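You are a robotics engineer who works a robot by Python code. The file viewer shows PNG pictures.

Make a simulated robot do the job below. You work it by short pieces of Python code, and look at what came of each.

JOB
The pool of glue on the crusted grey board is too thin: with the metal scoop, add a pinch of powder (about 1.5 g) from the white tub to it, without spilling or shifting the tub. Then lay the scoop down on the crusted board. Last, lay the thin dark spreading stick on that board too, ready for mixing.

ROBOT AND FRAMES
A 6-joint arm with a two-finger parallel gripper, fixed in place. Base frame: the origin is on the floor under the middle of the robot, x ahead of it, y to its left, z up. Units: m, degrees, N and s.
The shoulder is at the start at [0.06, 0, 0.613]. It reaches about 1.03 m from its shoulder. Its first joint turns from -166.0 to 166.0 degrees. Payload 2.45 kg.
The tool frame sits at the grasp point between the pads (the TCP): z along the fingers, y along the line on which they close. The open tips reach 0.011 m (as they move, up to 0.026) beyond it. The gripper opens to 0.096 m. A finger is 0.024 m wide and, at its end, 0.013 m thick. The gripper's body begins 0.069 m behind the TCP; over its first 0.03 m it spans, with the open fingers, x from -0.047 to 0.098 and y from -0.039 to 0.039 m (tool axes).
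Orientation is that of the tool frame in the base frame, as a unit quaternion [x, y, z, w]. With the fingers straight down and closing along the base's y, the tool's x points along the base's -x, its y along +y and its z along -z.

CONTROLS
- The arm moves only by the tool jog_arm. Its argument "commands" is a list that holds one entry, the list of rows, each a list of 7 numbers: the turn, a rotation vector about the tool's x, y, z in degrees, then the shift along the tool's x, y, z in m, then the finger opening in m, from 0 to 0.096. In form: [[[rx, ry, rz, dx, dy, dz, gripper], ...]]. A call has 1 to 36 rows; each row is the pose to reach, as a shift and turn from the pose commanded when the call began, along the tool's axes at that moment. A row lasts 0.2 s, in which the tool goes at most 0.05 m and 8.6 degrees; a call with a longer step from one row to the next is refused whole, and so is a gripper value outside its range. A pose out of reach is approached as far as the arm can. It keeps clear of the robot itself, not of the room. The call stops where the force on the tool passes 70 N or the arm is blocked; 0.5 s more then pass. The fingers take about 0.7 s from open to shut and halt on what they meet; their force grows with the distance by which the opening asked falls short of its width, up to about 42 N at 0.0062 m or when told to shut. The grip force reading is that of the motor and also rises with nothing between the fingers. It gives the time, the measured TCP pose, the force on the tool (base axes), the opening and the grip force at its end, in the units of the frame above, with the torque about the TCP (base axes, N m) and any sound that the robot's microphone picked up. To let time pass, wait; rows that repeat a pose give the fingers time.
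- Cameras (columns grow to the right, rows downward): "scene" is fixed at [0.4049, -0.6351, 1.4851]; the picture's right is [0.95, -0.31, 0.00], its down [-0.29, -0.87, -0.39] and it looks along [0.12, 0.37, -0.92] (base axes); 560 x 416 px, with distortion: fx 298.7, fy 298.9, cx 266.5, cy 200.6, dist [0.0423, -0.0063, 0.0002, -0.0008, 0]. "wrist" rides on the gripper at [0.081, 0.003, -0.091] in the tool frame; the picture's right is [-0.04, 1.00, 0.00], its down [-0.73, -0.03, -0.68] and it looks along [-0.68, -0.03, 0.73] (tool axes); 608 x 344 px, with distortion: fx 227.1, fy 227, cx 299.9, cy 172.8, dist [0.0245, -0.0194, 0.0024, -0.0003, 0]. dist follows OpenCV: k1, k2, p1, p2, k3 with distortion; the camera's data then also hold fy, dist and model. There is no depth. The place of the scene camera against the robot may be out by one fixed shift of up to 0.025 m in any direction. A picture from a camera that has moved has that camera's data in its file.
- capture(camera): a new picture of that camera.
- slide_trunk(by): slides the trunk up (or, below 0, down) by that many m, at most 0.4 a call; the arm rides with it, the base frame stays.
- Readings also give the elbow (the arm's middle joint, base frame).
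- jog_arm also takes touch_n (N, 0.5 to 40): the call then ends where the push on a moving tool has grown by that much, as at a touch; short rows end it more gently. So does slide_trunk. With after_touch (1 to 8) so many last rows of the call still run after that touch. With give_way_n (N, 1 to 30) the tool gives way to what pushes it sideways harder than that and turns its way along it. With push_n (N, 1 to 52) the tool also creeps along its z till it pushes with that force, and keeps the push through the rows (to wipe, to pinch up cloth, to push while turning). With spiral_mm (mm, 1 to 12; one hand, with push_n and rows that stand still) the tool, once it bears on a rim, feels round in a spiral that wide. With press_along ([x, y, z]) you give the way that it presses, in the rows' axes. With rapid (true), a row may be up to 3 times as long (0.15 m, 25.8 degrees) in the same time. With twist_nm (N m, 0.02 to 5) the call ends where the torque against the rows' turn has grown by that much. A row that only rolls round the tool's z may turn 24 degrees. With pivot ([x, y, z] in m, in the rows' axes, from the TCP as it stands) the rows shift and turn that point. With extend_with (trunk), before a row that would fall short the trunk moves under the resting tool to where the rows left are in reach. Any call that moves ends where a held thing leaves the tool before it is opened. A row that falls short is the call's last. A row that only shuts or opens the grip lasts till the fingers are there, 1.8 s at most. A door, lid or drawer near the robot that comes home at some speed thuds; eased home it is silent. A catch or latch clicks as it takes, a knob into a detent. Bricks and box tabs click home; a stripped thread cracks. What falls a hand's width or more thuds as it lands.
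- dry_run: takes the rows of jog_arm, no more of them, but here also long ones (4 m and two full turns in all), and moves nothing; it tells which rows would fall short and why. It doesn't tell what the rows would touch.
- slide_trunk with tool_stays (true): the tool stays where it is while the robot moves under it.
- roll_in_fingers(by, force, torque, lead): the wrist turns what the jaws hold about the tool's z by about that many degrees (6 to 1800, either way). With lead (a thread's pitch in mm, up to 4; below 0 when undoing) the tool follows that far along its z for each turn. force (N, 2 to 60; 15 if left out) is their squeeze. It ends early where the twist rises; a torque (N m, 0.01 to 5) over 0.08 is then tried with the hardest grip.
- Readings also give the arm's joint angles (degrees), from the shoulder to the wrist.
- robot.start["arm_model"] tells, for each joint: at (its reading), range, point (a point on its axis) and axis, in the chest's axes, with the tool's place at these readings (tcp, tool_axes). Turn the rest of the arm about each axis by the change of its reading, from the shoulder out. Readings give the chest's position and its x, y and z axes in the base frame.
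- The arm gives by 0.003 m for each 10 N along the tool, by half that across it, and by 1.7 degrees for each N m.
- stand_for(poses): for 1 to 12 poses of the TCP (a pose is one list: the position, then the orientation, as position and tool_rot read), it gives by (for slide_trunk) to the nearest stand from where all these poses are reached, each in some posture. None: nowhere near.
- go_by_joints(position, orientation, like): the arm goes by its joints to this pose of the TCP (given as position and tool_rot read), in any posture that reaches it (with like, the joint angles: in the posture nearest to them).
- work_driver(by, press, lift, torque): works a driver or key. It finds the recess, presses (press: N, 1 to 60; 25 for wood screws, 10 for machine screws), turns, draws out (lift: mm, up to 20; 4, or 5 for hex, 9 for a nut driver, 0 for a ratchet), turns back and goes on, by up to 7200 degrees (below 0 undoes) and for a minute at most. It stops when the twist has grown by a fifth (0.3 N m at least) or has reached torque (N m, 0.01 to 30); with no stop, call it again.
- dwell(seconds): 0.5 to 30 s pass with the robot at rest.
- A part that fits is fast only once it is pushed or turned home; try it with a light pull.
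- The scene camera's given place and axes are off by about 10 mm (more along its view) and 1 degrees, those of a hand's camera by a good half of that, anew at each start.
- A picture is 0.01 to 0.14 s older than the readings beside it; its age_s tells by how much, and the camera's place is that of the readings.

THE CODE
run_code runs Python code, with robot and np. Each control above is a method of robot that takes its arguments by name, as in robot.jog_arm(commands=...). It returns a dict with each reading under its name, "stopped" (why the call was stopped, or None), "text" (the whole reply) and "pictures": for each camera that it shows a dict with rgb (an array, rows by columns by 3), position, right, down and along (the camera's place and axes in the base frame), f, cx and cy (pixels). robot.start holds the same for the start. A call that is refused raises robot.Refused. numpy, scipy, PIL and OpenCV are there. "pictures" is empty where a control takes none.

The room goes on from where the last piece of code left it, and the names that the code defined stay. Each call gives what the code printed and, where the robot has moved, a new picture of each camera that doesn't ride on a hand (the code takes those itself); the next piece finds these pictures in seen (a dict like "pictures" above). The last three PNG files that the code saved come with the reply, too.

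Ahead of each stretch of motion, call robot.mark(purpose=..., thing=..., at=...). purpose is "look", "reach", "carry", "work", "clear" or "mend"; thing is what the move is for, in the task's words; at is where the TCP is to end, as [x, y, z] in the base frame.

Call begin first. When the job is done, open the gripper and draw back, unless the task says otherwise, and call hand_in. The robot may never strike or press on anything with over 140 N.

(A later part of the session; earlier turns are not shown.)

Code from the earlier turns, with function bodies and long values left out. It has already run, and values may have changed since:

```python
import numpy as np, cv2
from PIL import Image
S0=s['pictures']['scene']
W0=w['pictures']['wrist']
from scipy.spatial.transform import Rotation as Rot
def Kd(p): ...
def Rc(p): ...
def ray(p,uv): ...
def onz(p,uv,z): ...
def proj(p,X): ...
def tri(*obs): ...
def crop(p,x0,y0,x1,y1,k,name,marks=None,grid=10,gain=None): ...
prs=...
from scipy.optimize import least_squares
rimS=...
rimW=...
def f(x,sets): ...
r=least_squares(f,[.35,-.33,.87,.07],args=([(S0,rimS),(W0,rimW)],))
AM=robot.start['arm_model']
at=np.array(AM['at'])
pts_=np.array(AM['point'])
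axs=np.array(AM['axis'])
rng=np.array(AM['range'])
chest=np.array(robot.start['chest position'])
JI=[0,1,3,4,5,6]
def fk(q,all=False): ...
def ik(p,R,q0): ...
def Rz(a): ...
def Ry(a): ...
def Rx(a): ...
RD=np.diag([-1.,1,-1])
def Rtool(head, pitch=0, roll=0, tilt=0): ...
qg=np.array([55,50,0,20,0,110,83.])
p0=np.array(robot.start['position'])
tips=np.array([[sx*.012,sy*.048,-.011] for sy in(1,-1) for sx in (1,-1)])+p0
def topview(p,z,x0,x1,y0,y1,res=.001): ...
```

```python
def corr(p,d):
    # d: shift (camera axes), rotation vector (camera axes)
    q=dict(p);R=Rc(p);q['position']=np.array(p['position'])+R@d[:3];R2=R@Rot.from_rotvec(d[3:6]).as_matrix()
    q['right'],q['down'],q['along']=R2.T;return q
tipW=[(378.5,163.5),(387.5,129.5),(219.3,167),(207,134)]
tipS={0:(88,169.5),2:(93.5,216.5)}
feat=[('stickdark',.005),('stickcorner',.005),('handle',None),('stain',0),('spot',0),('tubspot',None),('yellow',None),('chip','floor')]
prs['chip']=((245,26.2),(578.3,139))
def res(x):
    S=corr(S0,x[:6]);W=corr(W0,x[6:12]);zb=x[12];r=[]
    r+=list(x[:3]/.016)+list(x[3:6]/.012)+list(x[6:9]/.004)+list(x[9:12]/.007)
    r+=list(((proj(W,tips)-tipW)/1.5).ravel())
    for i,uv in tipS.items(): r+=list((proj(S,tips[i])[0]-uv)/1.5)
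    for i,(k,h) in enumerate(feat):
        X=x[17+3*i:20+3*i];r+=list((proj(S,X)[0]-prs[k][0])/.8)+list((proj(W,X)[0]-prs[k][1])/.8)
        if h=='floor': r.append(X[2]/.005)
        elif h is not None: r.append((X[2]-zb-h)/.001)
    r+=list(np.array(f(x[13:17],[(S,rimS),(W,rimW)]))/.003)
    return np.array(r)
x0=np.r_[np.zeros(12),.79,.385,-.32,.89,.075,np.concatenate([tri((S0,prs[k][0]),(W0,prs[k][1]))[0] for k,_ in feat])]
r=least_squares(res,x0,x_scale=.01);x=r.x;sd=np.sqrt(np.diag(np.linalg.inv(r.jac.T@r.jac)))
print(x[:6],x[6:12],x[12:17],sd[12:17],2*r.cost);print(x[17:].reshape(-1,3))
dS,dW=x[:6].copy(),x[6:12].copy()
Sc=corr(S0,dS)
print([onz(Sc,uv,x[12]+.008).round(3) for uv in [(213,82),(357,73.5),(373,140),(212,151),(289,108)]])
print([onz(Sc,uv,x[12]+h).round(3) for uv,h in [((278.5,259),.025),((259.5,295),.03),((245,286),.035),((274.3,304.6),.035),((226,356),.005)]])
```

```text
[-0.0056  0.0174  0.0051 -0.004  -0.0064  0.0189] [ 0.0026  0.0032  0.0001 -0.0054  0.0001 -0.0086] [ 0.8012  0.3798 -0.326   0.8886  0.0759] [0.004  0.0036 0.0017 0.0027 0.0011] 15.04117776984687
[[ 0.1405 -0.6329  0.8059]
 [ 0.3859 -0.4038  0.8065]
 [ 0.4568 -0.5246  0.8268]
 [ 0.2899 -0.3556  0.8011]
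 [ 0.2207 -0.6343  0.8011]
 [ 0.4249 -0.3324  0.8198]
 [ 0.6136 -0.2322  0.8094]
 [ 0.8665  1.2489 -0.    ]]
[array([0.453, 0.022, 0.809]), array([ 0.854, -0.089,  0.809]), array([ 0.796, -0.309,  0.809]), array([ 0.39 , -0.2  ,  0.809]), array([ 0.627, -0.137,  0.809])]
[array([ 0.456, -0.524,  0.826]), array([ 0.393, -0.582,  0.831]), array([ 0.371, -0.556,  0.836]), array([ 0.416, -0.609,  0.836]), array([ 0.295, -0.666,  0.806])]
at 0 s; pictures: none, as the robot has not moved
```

```python
from scipy.interpolate import PchipInterpolator, CubicSpline
from scipy.spatial.transform import RotationSpline, Slerp
cmd=dict(p=np.array(robot.start['position']),R=Rot.from_quat(robot.start['tool_rot']).as_matrix(),w=.096)
last=robot.start
def meas(r=None):
    r=r or last; return np.array(r['position']),Rot.from_quat(r['tool_rot']).as_matrix()
def path(wps,v=.15,om=32,ease=True,start=None):
    st=start or (cmd['p'],cmd['R'],cmd['w'])
    W=[st]+list(wps);t=[0]
    for a,b in zip(W,W[1:]):
        t.append(t[-1]+max(np.linalg.norm(np.array(b[0])-a[0])/v,np.degrees(Rot.from_matrix(a[1].T@b[1]).magnitude())/om,.02))
    P=PchipInterpolator(t,np.array([w[0] for w in W]));G=PchipInterpolator(t,[w[2] for w in W])
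    Rm=W[len(W)//2][1];RV=PchipInterpolator(t,np.array([Rot.from_matrix(Rm.T@w[1]).as_rotvec() for w in W]))
    T=t[-1];ta=min(.5,T) if ease else 1e-6;n=int(np.ceil((T+ta)/.2));out=[]
    for i in range(1,n+1):
        u=i/n*(T+ta);s=u*u/(2*ta) if u<ta else (T-(T+ta-u)**2/(2*ta) if u>T else u-ta/2)
        out.append((P(s),Rm@Rot.from_rotvec(RV(s)).as_matrix(),float(np.clip(G(s),0,.096))))
    return out
def rows(ps): return [[float(a) for a in np.r_[np.degrees(Rot.from_matrix(cmd['R'].T@R).as_rotvec()),cmd['R'].T@(np.array(p)-cmd['p']),w]] for p,R,w in ps]
def check(ps,q=None,verbose=False):
    q=np.array(last['joint angles']) if q is None else q;worst=(0,99)
    for p,R,w in ps:
        q,e,m=ik(p,R,q);worst=(max(worst[0],e),min(worst[1],m))
        if verbose: print(p,q.round(0),round(e,4),round(m,1))
    print(len(ps),'rows; err %.4f margin %.1f'%worst,q.round(0));return q
def go(ps,**kw):
    global last
    r=robot.jog_arm(commands=[rows(ps)],**kw);last=r
    if r['stopped']: cmd['p'],cmd['R']=meas(r);cmd['w']=ps[-1][2];print(r['text'])
    else:
        cmd['p'],cmd['R'],cmd['w']=np.array(ps[-1][0]),ps[-1][1],ps[-1][2]
        p,R=meas(r);print(r['text']);print('err',p-cmd['p'],np.degrees(Rot.from_matrix(R@cmd['R'].T).as_rotvec()))
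    return r
def snap(cam='wrist'):
    r=robot.capture(camera=cam);p=r['pictures'][cam];p['tp'],p['tR']=meas();return p
W0['tp'],W0['tR']=meas()
HEAD=-139.3
w1=(np.array([.28,-.41,.98]),Rtool(-50,tilt=10),.096)
w2=(np.array([.42,-.50,.905]),Rtool(-125,roll=12,tilt=15),.07)
w3=(np.array([.428,-.543,.86]),Rtool(HEAD,roll=12,tilt=15),.05)
w4=(np.array([.425,-.553,.825]),Rtool(HEAD,roll=12,tilt=15),.05)
print(w4[1][:,2])
check(path([w1,w2,w3,w4]),verbose=True)
print(robot.dry_run(commands=[rows(path([w1,w2,w3,w4]))])['text'])
```

```text
[-0.0653 -0.321  -0.9448]
[ 0.1591 -0.3349  1.001 ] [ 74.  -4.   0.  70.   0. 114. -72.] 0.0 1.4
[ 0.1692 -0.3411  1.0002] [ 73.  -3.   0.  69.   1. 113. -68.] 0.0 2.1
[ 0.1851 -0.3509  0.9985] [ 71.  -1.   0.  68.   2. 112. -60.] 0.0 3.3
[ 0.2014 -0.361   0.9963] [ 70.  -0.   0.  67.   2. 110. -52.] 0.0 4.8
[ 0.2174 -0.3709  0.9938] [ 68.   1.   0.  66.   3. 109. -44.] 0.0 6.4
[ 0.233  -0.3806  0.9909] [ 67.   2.   0.  65.   3. 107. -37.] 0.0 8.1
[ 0.2481 -0.3899  0.9878] [ 66.   4.   0.  64.   3. 105. -29.] 0.0 9.8
[ 0.2626 -0.399   0.9845] [ 64.   5.   0.  64.   3. 103. -22.] 0.0 11.5
[ 0.2765 -0.4078  0.9809] [ 63.   6.   0.  63.   2. 102. -14.] 0.0 13.3
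[ 0.2901 -0.416   0.9773] [ 62.   7.   0.  62.   2. 100.  -7.] 0.0 15.0
[ 0.304  -0.4234  0.9734] [61.  8.  0. 62.  1. 98.  1.] 0.0 16.6
[ 0.3182 -0.43    0.9694] [59.  9.  0. 61.  0. 97.  8.] 0.0 18.1
[ 0.3322 -0.4362  0.9649] [58. 10.  0. 61. -1. 95. 16.] 0.0 19.6
[ 0.3461 -0.4422  0.9601] [57. 11.  0. 60. -2. 94. 23.] 0.0 21.0
[ 0.3594 -0.4482  0.9548] [55. 12.  0. 60. -3. 93. 31.] 0.0 22.2
[ 0.3722 -0.4544  0.9489] [54. 14.  0. 59. -4. 92. 38.] 0.0 23.4
[ 0.384  -0.4611  0.9423] [53. 15.  0. 58. -5. 91. 46.] 0.0 24.4
[ 0.3948 -0.4684  0.935 ] [52. 16.  0. 57. -7. 90. 53.] 0.0 25.2
[ 0.4043 -0.4767  0.9269] [51. 18.  0. 57. -8. 89. 60.] 0.0 25.9
[ 0.4123 -0.486   0.9179] [ 51.  20.   0.  56. -10.  89.  67.] 0.0 26.4
[ 0.4186 -0.4968  0.9079] [ 50.  22.   0.  54. -11.  88.  73.] 0.0 26.6
[ 0.4236 -0.5128  0.8941] [ 50.  24.   0.  52. -13.  89.  81.] 0.0 26.2
[ 0.4274 -0.5349  0.8725] [ 51.  28.   0.  49. -14.  90.  87.] 0.0 25.4
[ 0.4276 -0.5474  0.8489] [ 51.  29.   0.  51. -15.  87.  89.] 0.0 28.1
[ 0.4258 -0.552   0.8312] [ 52.  29.   0.  55. -15.  84.  89.] 0.0 31.1
[ 0.425 -0.553  0.825] [ 52.  29.   0.  56. -15.  83.  89.] 0.0 32.1
26 rows; err 0.0000 margin 1.4 [ 52.  29.   0.  56. -15.  83.  89.]
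every row is in reach
at 0 s; pictures: scene
```

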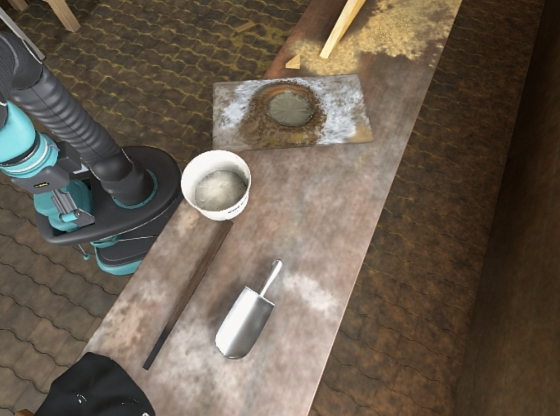

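```python
robot.mark(purpose='reach',thing='metal scoop',at=[.425,-.553,.825])
go(path([w1],om=36))
W1=snap();S1=snap('scene')
crop(W1,0,0,608,344,3,'a.png',grid=20)
```

```text
time_s: 2.5
position: [0.2801, -0.4107, 0.9801]
tool_rot: [0.422, 0.903, -0.037, 0.076]
force: [0.5, -0.8, 0.0]
moment: [0.03, -0.01, 0.0]
width: 0.0962
gripper_force: 0.1
joint angles: [62.9, 6.3, 0.0, 62.6, 2.1, 101.6, -12.2]
elbow: [0.0968, -0.0769, 1.0233]
joints allow a turn about the tool's z of: [180.0, -160.0]
trunk travel left (down, up): [-0.148, 0.002]
chest position: [-0.0006, -0.0003, 0.6119]
chest axes: [[1.0, 0.0, 0.0], [0.0, 1.0, 0.0001], [0.0, -0.0001, 1.0]]
err [ 0.0001 -0.0007  0.0001] [ 0.1365  0.3144 -0.1097]
at 3 s; pictures: scene, a.png
```

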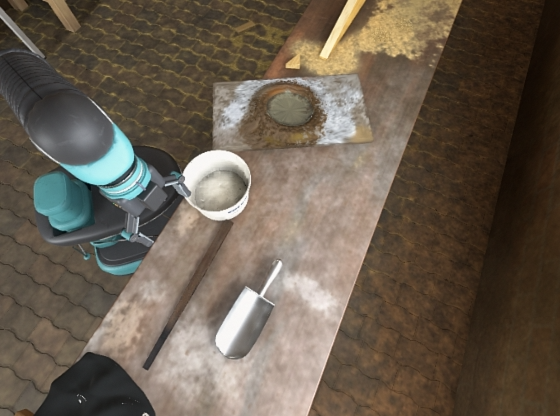

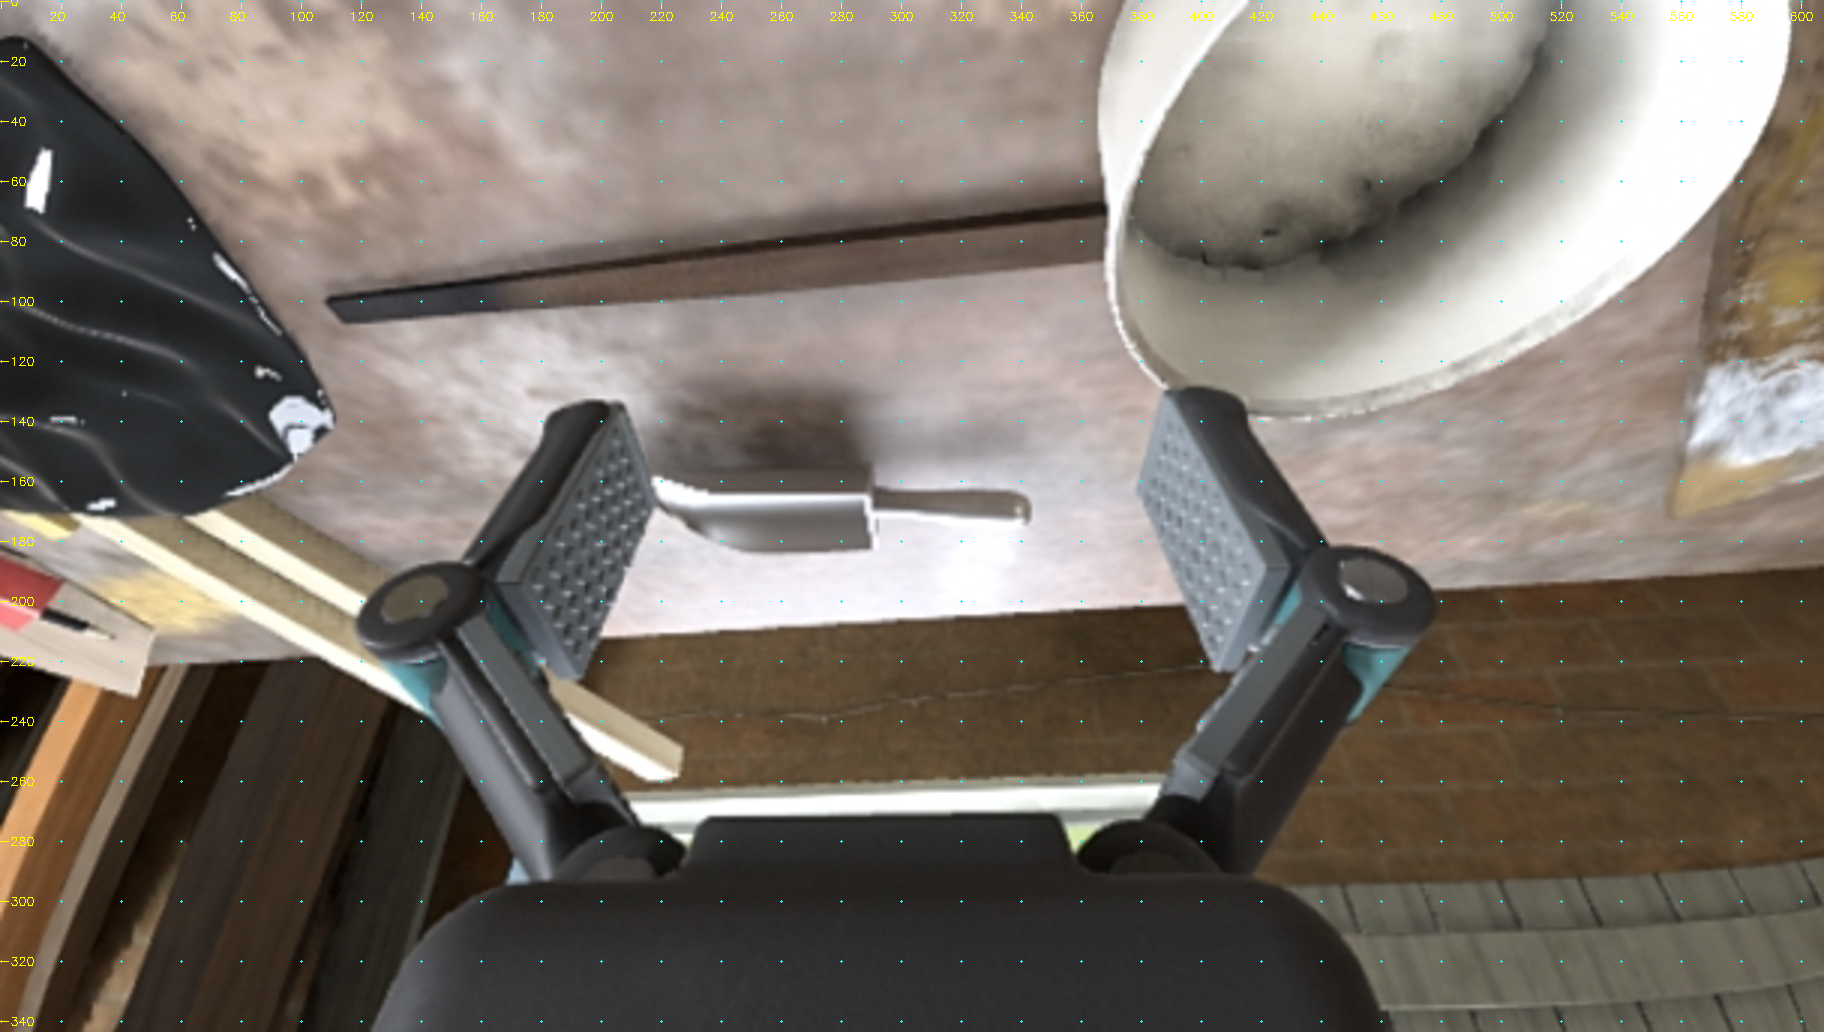

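```python
views={'S':S0,'W0':W0,'W1':W1}
zb=x[12]
def cam(p): return corr(p,dS if p['f']>290 else dW)
def hp(im):
    g=np.log(im.astype('f4').mean(2)+10);return cv2.GaussianBlur(g,(0,0),1.8)-cv2.GaussianBlur(g,(0,0),8)
def match(a,b,z,box=(0.0,.8,-.85,-.2),h=22,thr=.8,valid=None):
    A,B=cam(views[a]),cam(views[b]);x0,x1,y0,y1=box
    ta,tb=topview(A,z,*box),topview(B,z,*box);ia,ib=hp(ta),hp(tb);out=[];s=12
    for r in range(h+s,ia.shape[0]-h-s,18):
        for c in range(h+s,ia.shape[1]-h-s,18):
            if min(ta[r-h-3:r+h+4,c-h-3:c+h+4].mean(2).min(),tb[r-h-3:r+h+4,c-h-3:c+h+4].mean(2).min())<(85 if valid is None else 5): continue
            X=np.array([x0+c*.001,y1-r*.001,z])
            if valid is not None and not valid(X): continue
            t=ia[r-h:r+h+1,c-h:c+h+1]
            if valid is None and t.std()>.06: continue
            m=cv2.matchTemplate(ib[r-h-s:r+h+s+1,c-h-s:c+h+s+1],t,cv2.TM_CCOEFF_NORMED);_,mv,_,(j,i)=cv2.minMaxLoc(m)
            if mv<thr or not(0<i<2*s and 0<j<2*s):continue
            di=.5*(m[i-1,j]-m[i+1,j])/(m[i-1,j]-2*mv+m[i+1,j]);dj=.5*(m[i,j-1]-m[i,j+1])/(m[i,j-1]-2*mv+m[i,j+1])
            X2=X+np.array([j+dj-s,-(i+di-s),0])*.001
            out.append((proj(A,X)[0],proj(B,X2)[0]))
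    return np.array(out)
def onzN(p,uv,z):
    K,d=Kd(p);xx=cv2.undistortPoints(np.array(uv,float).reshape(-1,1,2),K,d)[:,0];v=np.c_[xx,np.ones(len(xx))]@Rc(p).T;o=p['position']
    return o+v*((z-o[2])/v[:,2])[:,None]
M={}
for a,b in (('S','W0'),('S','W1'),('W0','W1')): M[a,b]=match(a,b,zb);print(a,b,len(M[a,b]))
crop(W1,205,140,355,200,10,'a.png');crop(W1,355,0,608,190,6,'b.png');crop(S1,110,160,210,260,10,'c.png',gain=.7,marks=proj(cam(S1),S1['tp']+((tips-p0)@RD)@S1['tR'].T))
```

```text
S W0 167
S W1 115
W0 W1 56
at 3 s; pictures: a.png, b.png, c.png
```

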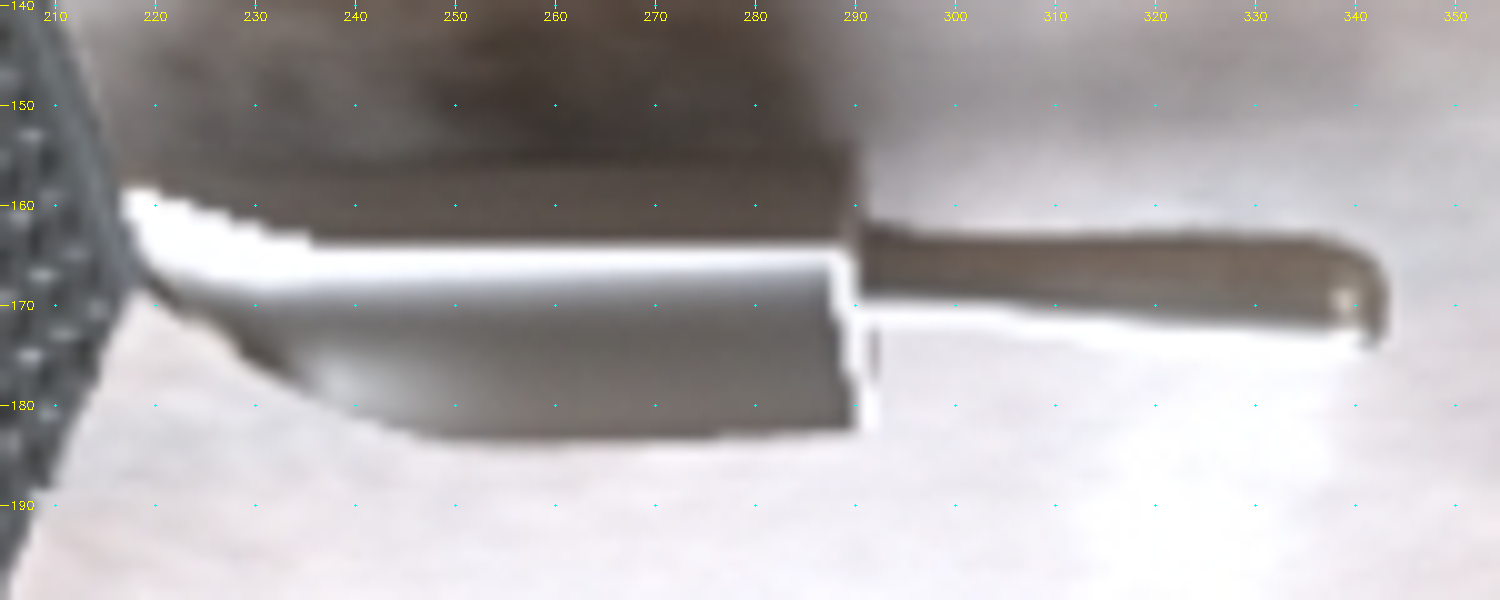

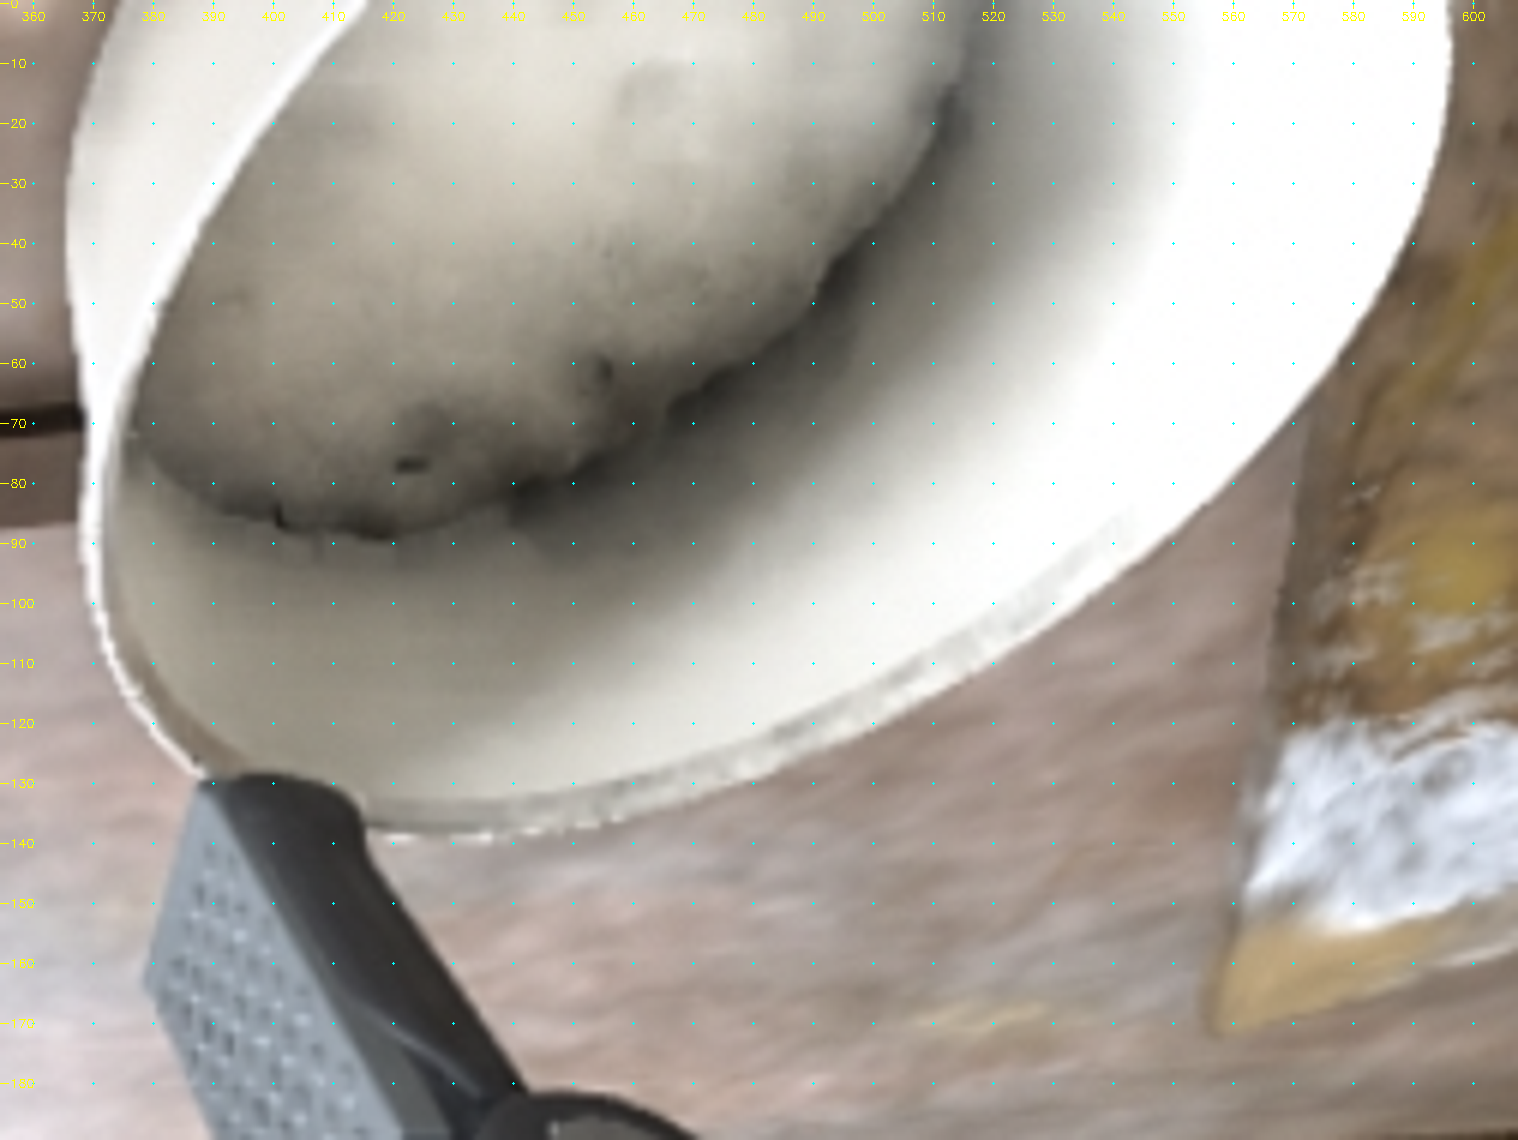

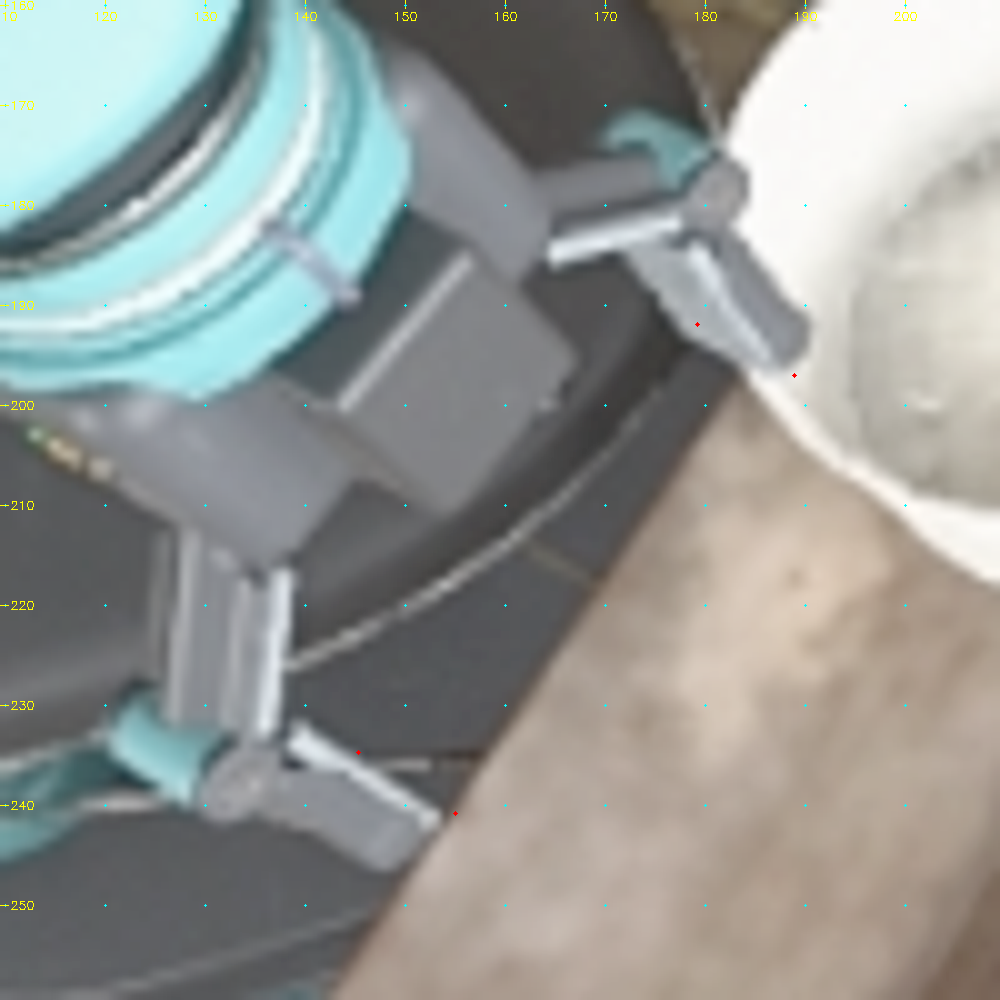

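```python
tipT=(tips-p0)@RD
sceneObs=[(tips[0],(88,169.5)),(tips[2],(93.5,216.5)),(S1['tp']+S1['tR']@tipT[0],(186.5,197)),(S1['tp']+S1['tR']@tipT[2],(153.6,241))]
F={'stickdark':{'S':(144.7,368.3),'W0':(42,49.7),'W1':(111.5,103.5)},
   'tubspot':{'S':(239.5,188),'W0':(303.9,207.3),'W1':(423,77)},
   'chip':{'S':(245,26.2),'W0':(578.3,139)},
   'bcorner':{'S':(372.5,140),'W1':(556.5,171.5)}}
rimW1=[(413,0),(392,30),(380,52),(371,80),(370.5,100),(378,118),(430,138.5),(470,130),(510,114),(550,84),(578,57),(592,30),(595.5,5)]
rims={'S':rimS,'W0':rimW,'W1':rimW1}
def ba():
    global dS,dW,zb,TUB
    wk=[k for k in views if k!='S']
    def res(x):
        C={'S':corr(views['S'],x[:6])};r=[]
        for i,k in enumerate(wk):
            e=x[17+6*i:23+6*i];C[k]=corr(views[k],x[6:12]+e);r+=list(e[:3]/.0005)+list(e[3:]/.0015)
        r+=list(x[:3]/.016)+list(x[3:6]/.012)+list(x[6:9]/.004)+list(x[9:12]/.007)
        r+=list(((proj(corr(W0,x[6:12]),tips)-tipW)/1.5).ravel())
        for X,uv in sceneObs: r+=list((proj(C['S'],X)[0]-uv)/1.2)
        for k,o in F.items():
            X=tri(*[(C[a],uv) for a,uv in o.items()])[0]
            for a,uv in o.items(): r+=list((proj(C[a],X)[0]-uv)/.8)
            if k=='chip': r.append(X[2]/.02)
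        for (a,b),m in M.items():
            if len(m)==0: continue
            d=(onzN(C[a],m[:,0],x[12])-onzN(C[b],m[:,1],x[12]))[:,:2]/.002
            r+=list((d/np.sqrt(1+(d*d).sum(1))[:,None]).ravel())
        for a,pp in rims.items():
            P=onzN(C[a],pp,x[15]);r+=list((np.hypot(*(P[:,:2]-x[13:15]).T)-x[16])/.003)
        return np.array(r)
    r=least_squares(res,np.r_[dS,dW,zb,.38,-.326,.889,.076,np.zeros(6*len(wk))],x_scale=.01);x=r.x;sd=np.sqrt(np.diag(np.linalg.inv(r.jac.T@r.jac)))
    dS,dW,zb,TUB=x[:6],x[6:12],x[12],x[13:17];print(dS,dW,zb,TUB,sd[12:17],2*r.cost,len(r.fun));print(x[17:].reshape(-1,6))
ba()
def T(**o): return tri(*[(cam(views[a]),uv) for a,uv in o.items()])
for k,o in F.items(): print(k,T(**o))
print('handle end',T(S=(279,259),W0=(209,222),W1=(343,169.5)))
print('back R',T(S=(245,286),W1=(289.5,164.5)),'back L',T(S=(274.3,304.6),W1=(291.3,182.5)))
print('tip',T(S=(225.5,356),W0=(94,155)))
print('spot2',T(S=(245,184.5),W1=(441,85)),T(S=(238,178.5),W1=(455,61.5)))
powS=[(194.5,192),(197,183),(204,175.5),(213,170.5),(222,169.3),(232,172),(240,178)]
powW1=[(381,76),(394,85),(417,88.5),(440,81.5),(453,76),(470,63),(490,48),(503,32),(513,12)]
powW0=[(279,202),(290,209),(310,212),(325,209),(337,201)]
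r=least_squares(f,[.38,-.32,.82,.066],args=([(cam(S0),powS),(cam(W0),powW0),(cam(W1),powW1)],));print('powder edge',r.x,np.abs(r.fun).max())
Image.fromarray(np.vstack([np.hstack([topview(cam(v),z,.3,.46,-.41,-.25,.0003) for v in (S0,W0,W1)]) for z in (.815,.825)])).save('a.png')
```

```text
[-0.003   0.0201  0.     -0.0019 -0.0054  0.0217] [ 0.0032  0.0029 -0.0018 -0.0072 -0.0041 -0.0041] 0.7987075144825321 [ 0.3831 -0.3258  0.8874  0.0766] [0.0014 0.0016 0.0011 0.0014 0.0007] 794.200629601711 781
[[-0.0006 -0.0003  0.0004  0.0003  0.0029 -0.    ]
 [ 0.0008  0.0001 -0.0008 -0.0002 -0.003  -0.0001]]
stickdark (array([ 0.1387, -0.6364,  0.8018]), [0.0004, 0.0011, 0.001])
tubspot (array([ 0.4214, -0.3434,  0.8241]), [0.0104, 0.0091, 0.0176])
chip (array([0.8746, 1.2418, 0.0068]), [0.0011, 0.0011])
bcorner (array([ 0.8045, -0.3071,  0.8012]), [0.0002, 0.0002])
handle end (array([ 0.4598, -0.5275,  0.8262]), [0.001, 0.0013, 0.0023])
back R (array([ 0.3738, -0.5584,  0.8388]), [0.0018, 0.0018]) back L (array([ 0.4179, -0.6123,  0.8244]), [0.0002, 0.0002])
tip (array([ 0.2945, -0.6694,  0.8075]), [0.0006, 0.0006])
spot2 (array([ 0.4373, -0.3442,  0.8344]), [0.0098, 0.0098]) (array([ 0.4264, -0.3221,  0.8303]), [0.0105, 0.0105])
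powder edge [ 0.3805 -0.3259  0.8198  0.0618] 0.0030488521117089037
at 3 s; pictures: a.png
```

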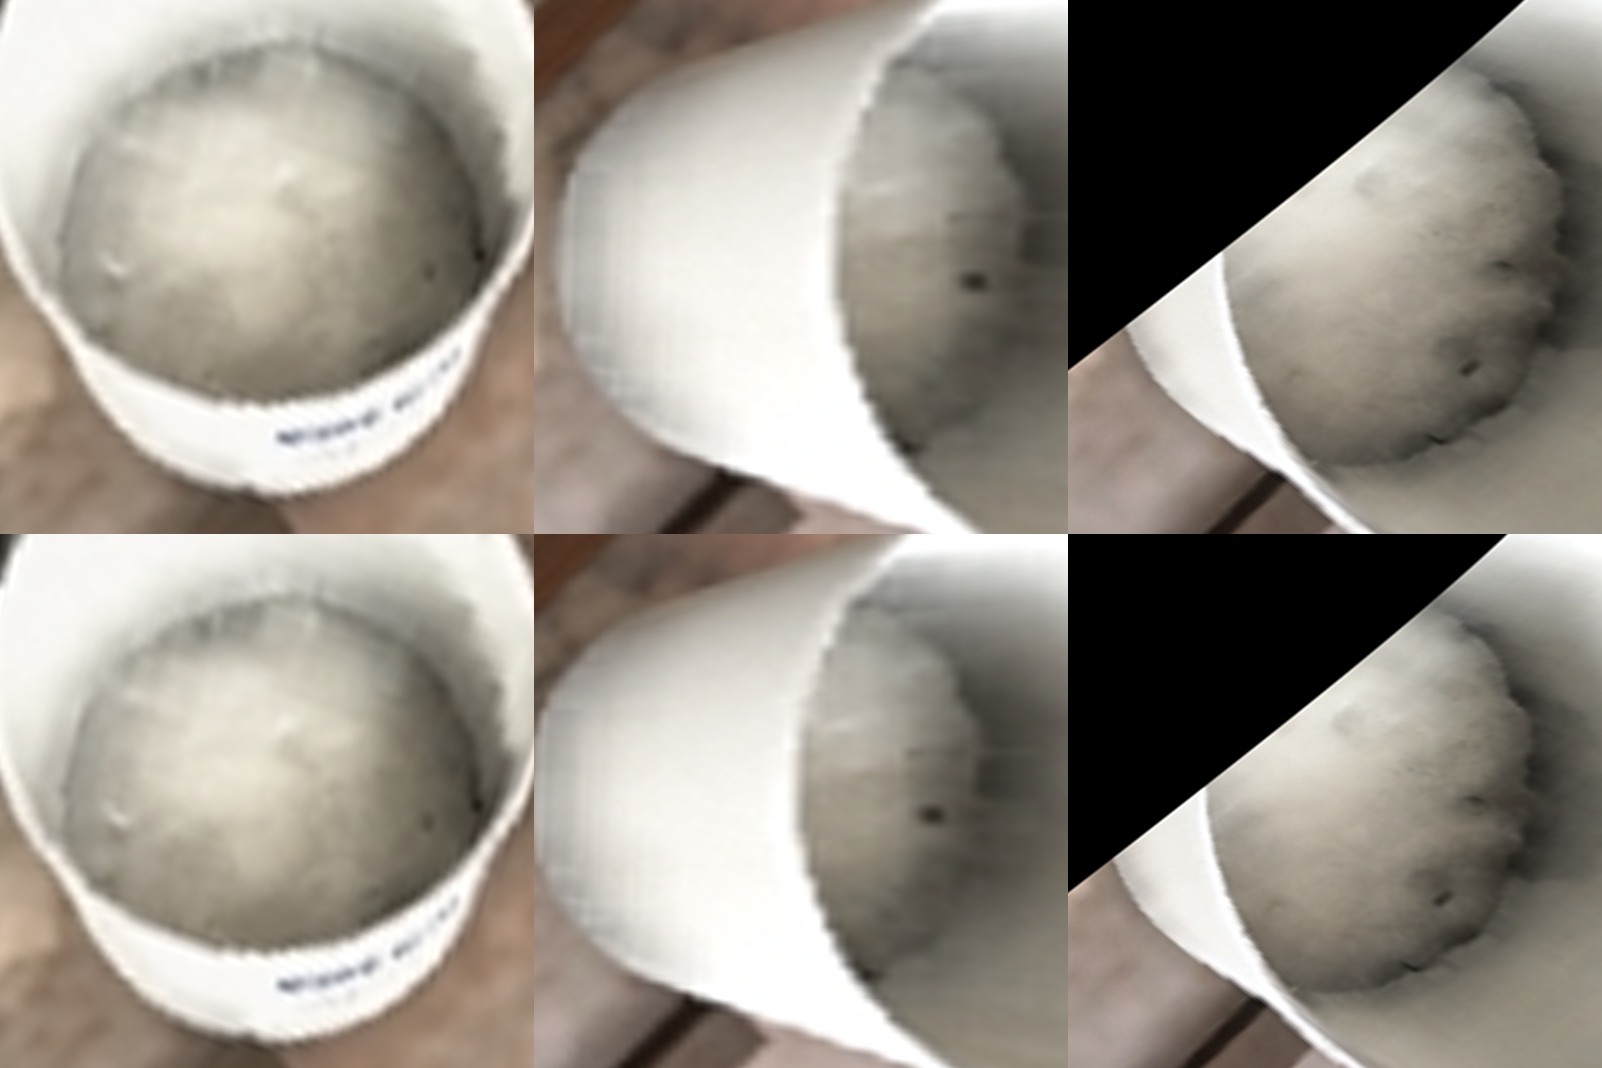

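```python
F['tubspot']['W1']=(455.3,61.5)
ba()
for a,b in (('S','W0'),('S','W1'),('W0','W1')): M[a,b]=match(a,b,zb)
ba()
for k,o in F.items(): print(k,T(**o))
print('handle end',T(S=(279,259),W0=(209,222),W1=(343,169.5)))
print('back R',T(S=(245,286),W1=(289.5,164.5)),'back L',T(S=(274.3,304.6),W1=(291.3,182.5)))
print('tip',T(S=(225.5,356),W0=(94,155)))
r=least_squares(f,[.38,-.32,.82,.066],args=([(cam(S0),powS),(cam(W0),powW0),(cam(W1),powW1)],));print('powder edge',r.x,np.abs(r.fun).max())
Image.fromarray(np.vstack([np.hstack([topview(cam(v),z,.3,.46,-.41,-.25,.0003) for v in (S0,W0,W1)]) for z in (.815,.825)])).save('a.png')
```

```text
[ 0.      0.0202  0.0017  0.0022 -0.0094  0.0183] [ 0.0019  0.0029 -0.0003 -0.0077  0.0044 -0.007 ] 0.7991086589149223 [ 0.3831 -0.3246  0.8876  0.0766] [0.0014 0.0016 0.0011 0.0014 0.0007] 50.46602759915781 781
[[ 0.0001  0.0002 -0.0001 -0.0001  0.0004 -0.0007]
 [-0.0001 -0.0001  0.     -0.0002 -0.0003  0.0004]]
[-0.0002  0.0203  0.0018  0.0024 -0.0092  0.0182] [ 0.0019  0.0029 -0.0004 -0.0075  0.0045 -0.0069] 0.7990991304655313 [ 0.383  -0.3246  0.8876  0.0765] [0.0014 0.0016 0.0011 0.0014 0.0007] 46.62104203972278 771
[[ 0.0001  0.0002 -0.0001 -0.0001  0.0005 -0.0007]
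 [-0.0001 -0.0002  0.     -0.0002 -0.0004  0.0003]]
stickdark (array([ 0.1419, -0.6348,  0.8021]), [0.0002, 0.0003, 0.0002])
tubspot (array([ 0.4285, -0.33  ,  0.818 ]), [0.0015, 0.002, 0.0008])
chip (array([0.8711, 1.2661, 0.0026]), [0.0007, 0.0007])
bcorner (array([ 0.8043, -0.3033,  0.8022]), [0.0005, 0.0005])
handle end (array([ 0.4611, -0.5248,  0.826 ]), [0.0006, 0.0014, 0.0018])
back R (array([ 0.3753, -0.5565,  0.8397]), [0.0012, 0.0012]) back L (array([ 0.4195, -0.6098,  0.8252]), [0.0004, 0.0004])
tip (array([ 0.2973, -0.6668,  0.8061]), [0.0002, 0.0002])
powder edge [ 0.3808 -0.3243  0.8179  0.0633] 0.0022004488899817765
at 3 s; pictures: a.png
```

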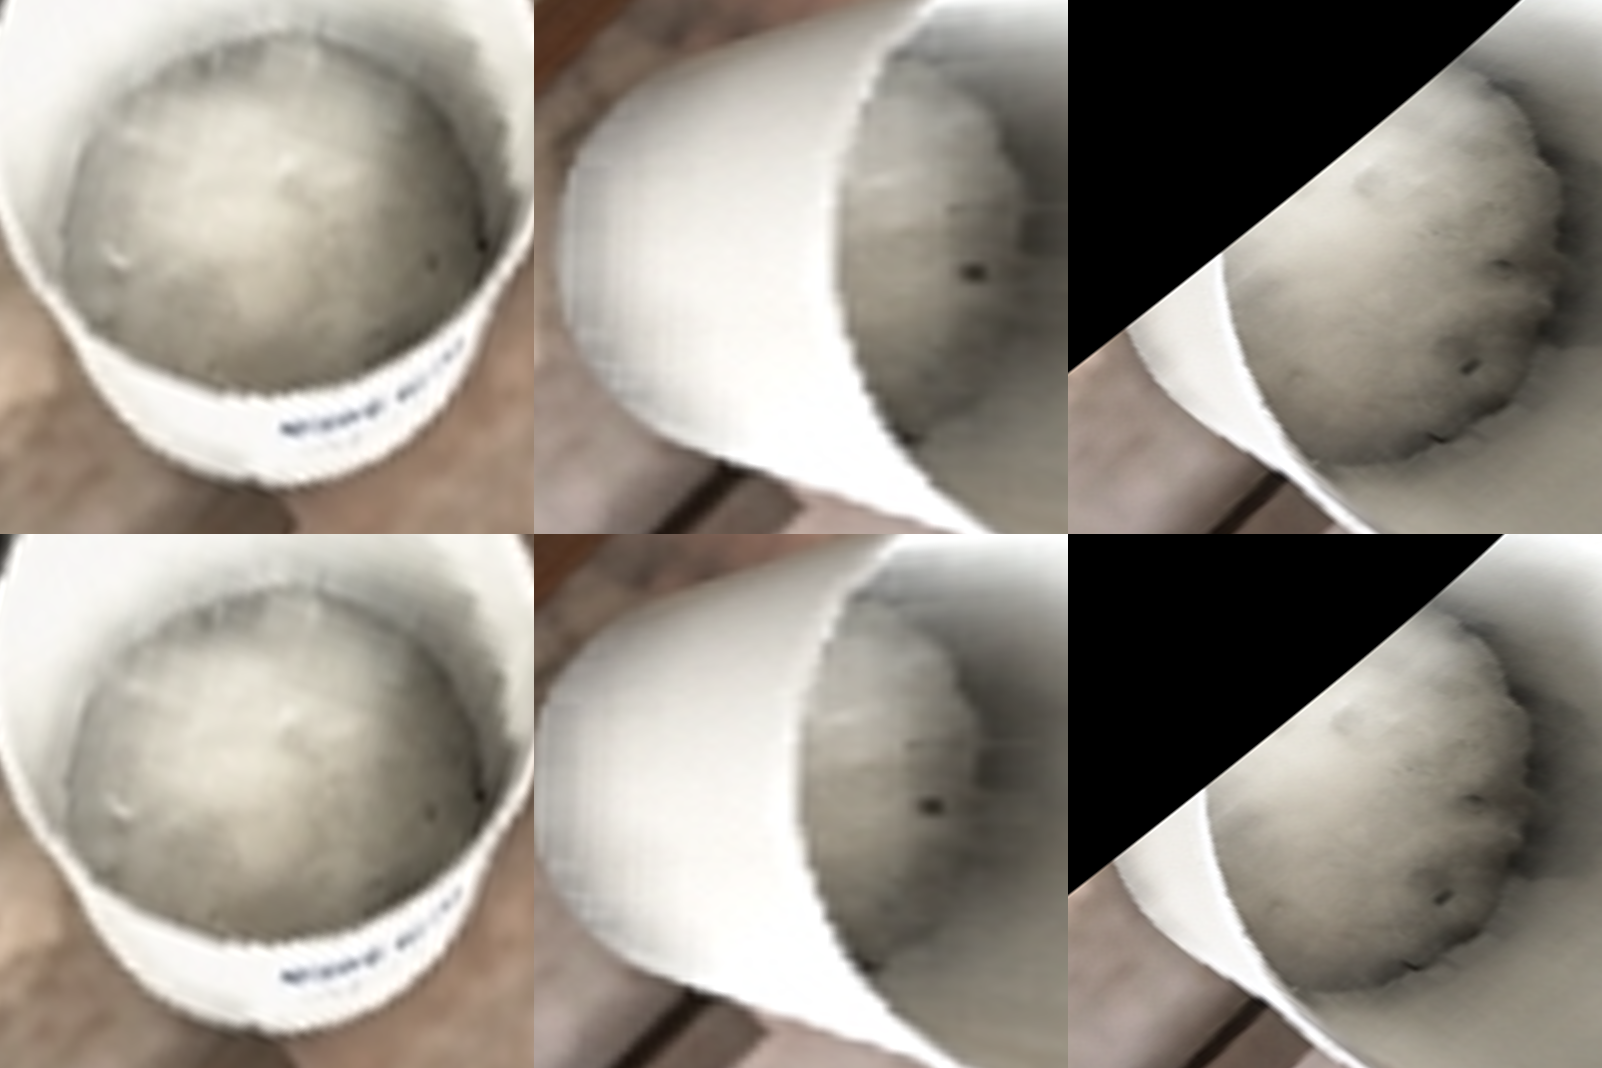

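```python
print('root',T(S=(258.5,294),W1=(292,167.5)),'mid',T(S=(267.5,278),W1=(317,168.3)))
HEAD=-140
w2=(np.array([.405,-.485,.925]),Rtool(-112,roll=7,tilt=14),.08)
w3=(np.array([.438,-.538,.872]),Rtool(HEAD,roll=7,tilt=14),.06)
ps=path([w2,w3],om=36);check(ps)
go(ps)
W2=snap();S2=snap('scene');views['W2']=W2
crop(W2,0,0,608,344,3,'a.png',grid=20)
```

```text
root (array([ 0.3963, -0.5786,  0.8215]), [0.0009, 0.0009]) mid (array([ 0.4263, -0.5528,  0.8243]), [0.003, 0.003])
16 rows; err 0.0000 margin 13.9 [ 50.  36.   0.  35. -14. 101.  87.]
time_s: 6.2
position: [0.4392, -0.5378, 0.8711]
tool_rot: [0.934, 0.33, -0.094, 0.098]
force: [-0.2, 0.1, -0.9]
moment: [0.02, -0.03, -0.02]
width: 0.0605
gripper_force: 0.0
joint angles: [50.2, 36.2, 0.0, 35.2, -14.1, 101.3, 87.1]
elbow: [0.2357, -0.2141, 0.9242]
joints allow a turn about the tool's z of: [80.0, -260.0]
trunk travel left (down, up): [-0.148, 0.002]
chest position: [-0.0006, -0.0004, 0.6119]
chest axes: [[1.0, 0.0, -0.0001], [0.0, 1.0, 0.0002], [0.0001, -0.0002, 1.0]]
err [ 0.0012  0.0002 -0.0009] [ 0.0281  0.0391 -0.2274]
at 6 s; pictures: scene, a.png
```

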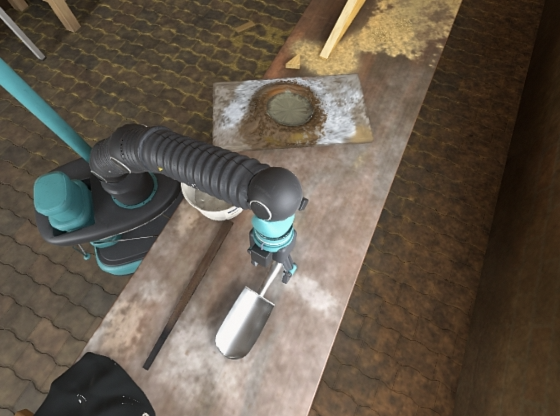

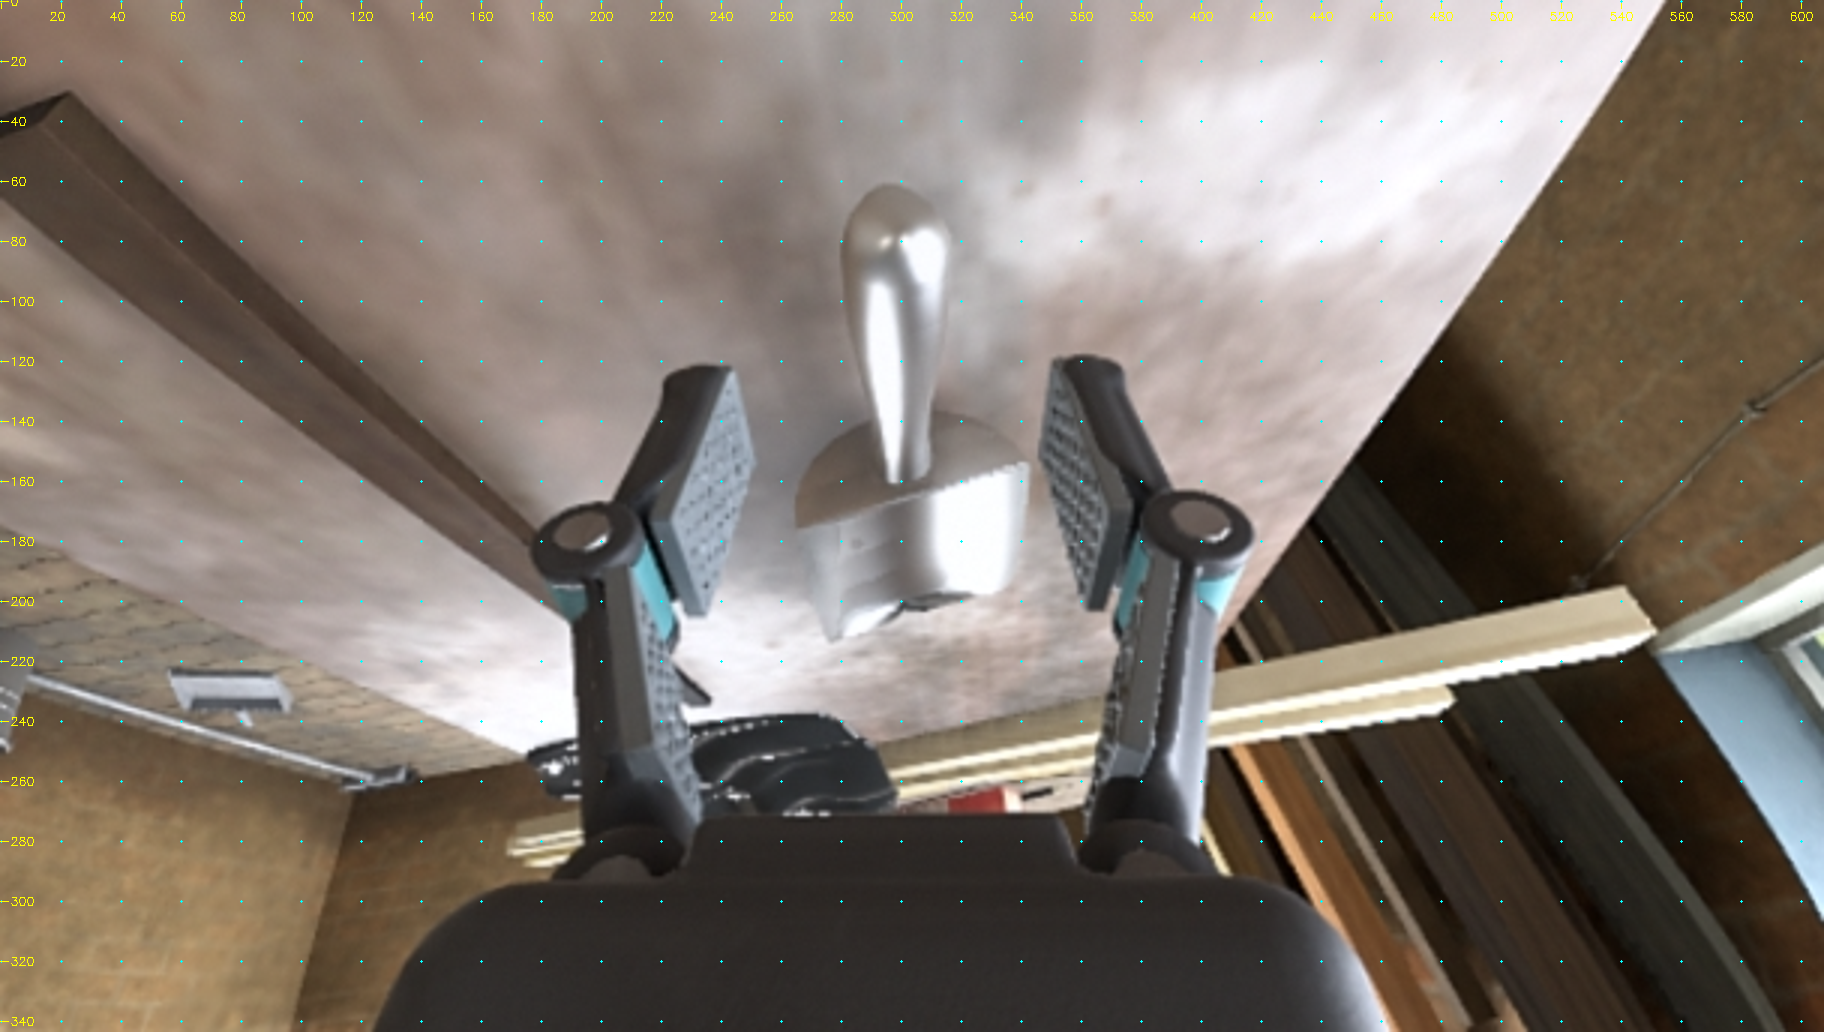

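```python
for a,b in (('S','W2'),('W1','W2')): M[a,b]=match(a,b,zb);print(len(M[a,b]))
ba()
print('back R',T(S=(245,286),W1=(289.5,164.5),W2=(265,176)),'back L',T(S=(274.3,304.6),W1=(291.3,182.5),W2=(342,153.3)))
print('tip',T(S=(225.5,356),W0=(94,155),W2=(308,203)))
print('knob',T(S=(276.5,263.5),W1=(337,169.3),W2=(298,79)))
print('root',T(S=(258.5,294),W1=(292,167.5),W2=(301.5,154)))
crop(W2,250,50,360,225,7,'a.png')
```

```text
56
36
[-0.0017  0.0212  0.      0.0013 -0.0062  0.0232] [ 0.002   0.0029 -0.0005 -0.0085  0.0003 -0.0041] 0.7996822596682244 [ 0.3833 -0.3261  0.888   0.0766] [0.0008 0.0012 0.0009 0.0012 0.0006] 68.39149722216467 961
[[ 0.0001  0.0003 -0.0002 -0.0001  0.0005 -0.0002]
 [-0.0004  0.0002  0.0001 -0.0009 -0.001   0.001 ]
 [-0.0003 -0.0004 -0.0001  0.0006 -0.0003 -0.001 ]]
back R (array([ 0.3745, -0.5581,  0.8399]), [0.0013, 0.0015, 0.0006]) back L (array([ 0.4182, -0.6115,  0.8258]), [0.0004, 0.0005, 0.0005])
tip (array([ 0.2972, -0.6703,  0.807 ]), [0.0028, 0.0018, 0.004])
knob (array([ 0.4537, -0.5339,  0.8255]), [0.0023, 0.0017, 0.0013])
root (array([ 0.3959, -0.5812,  0.822 ]), [0.0015, 0.0019, 0.0023])
at 6 s; pictures: a.png
```

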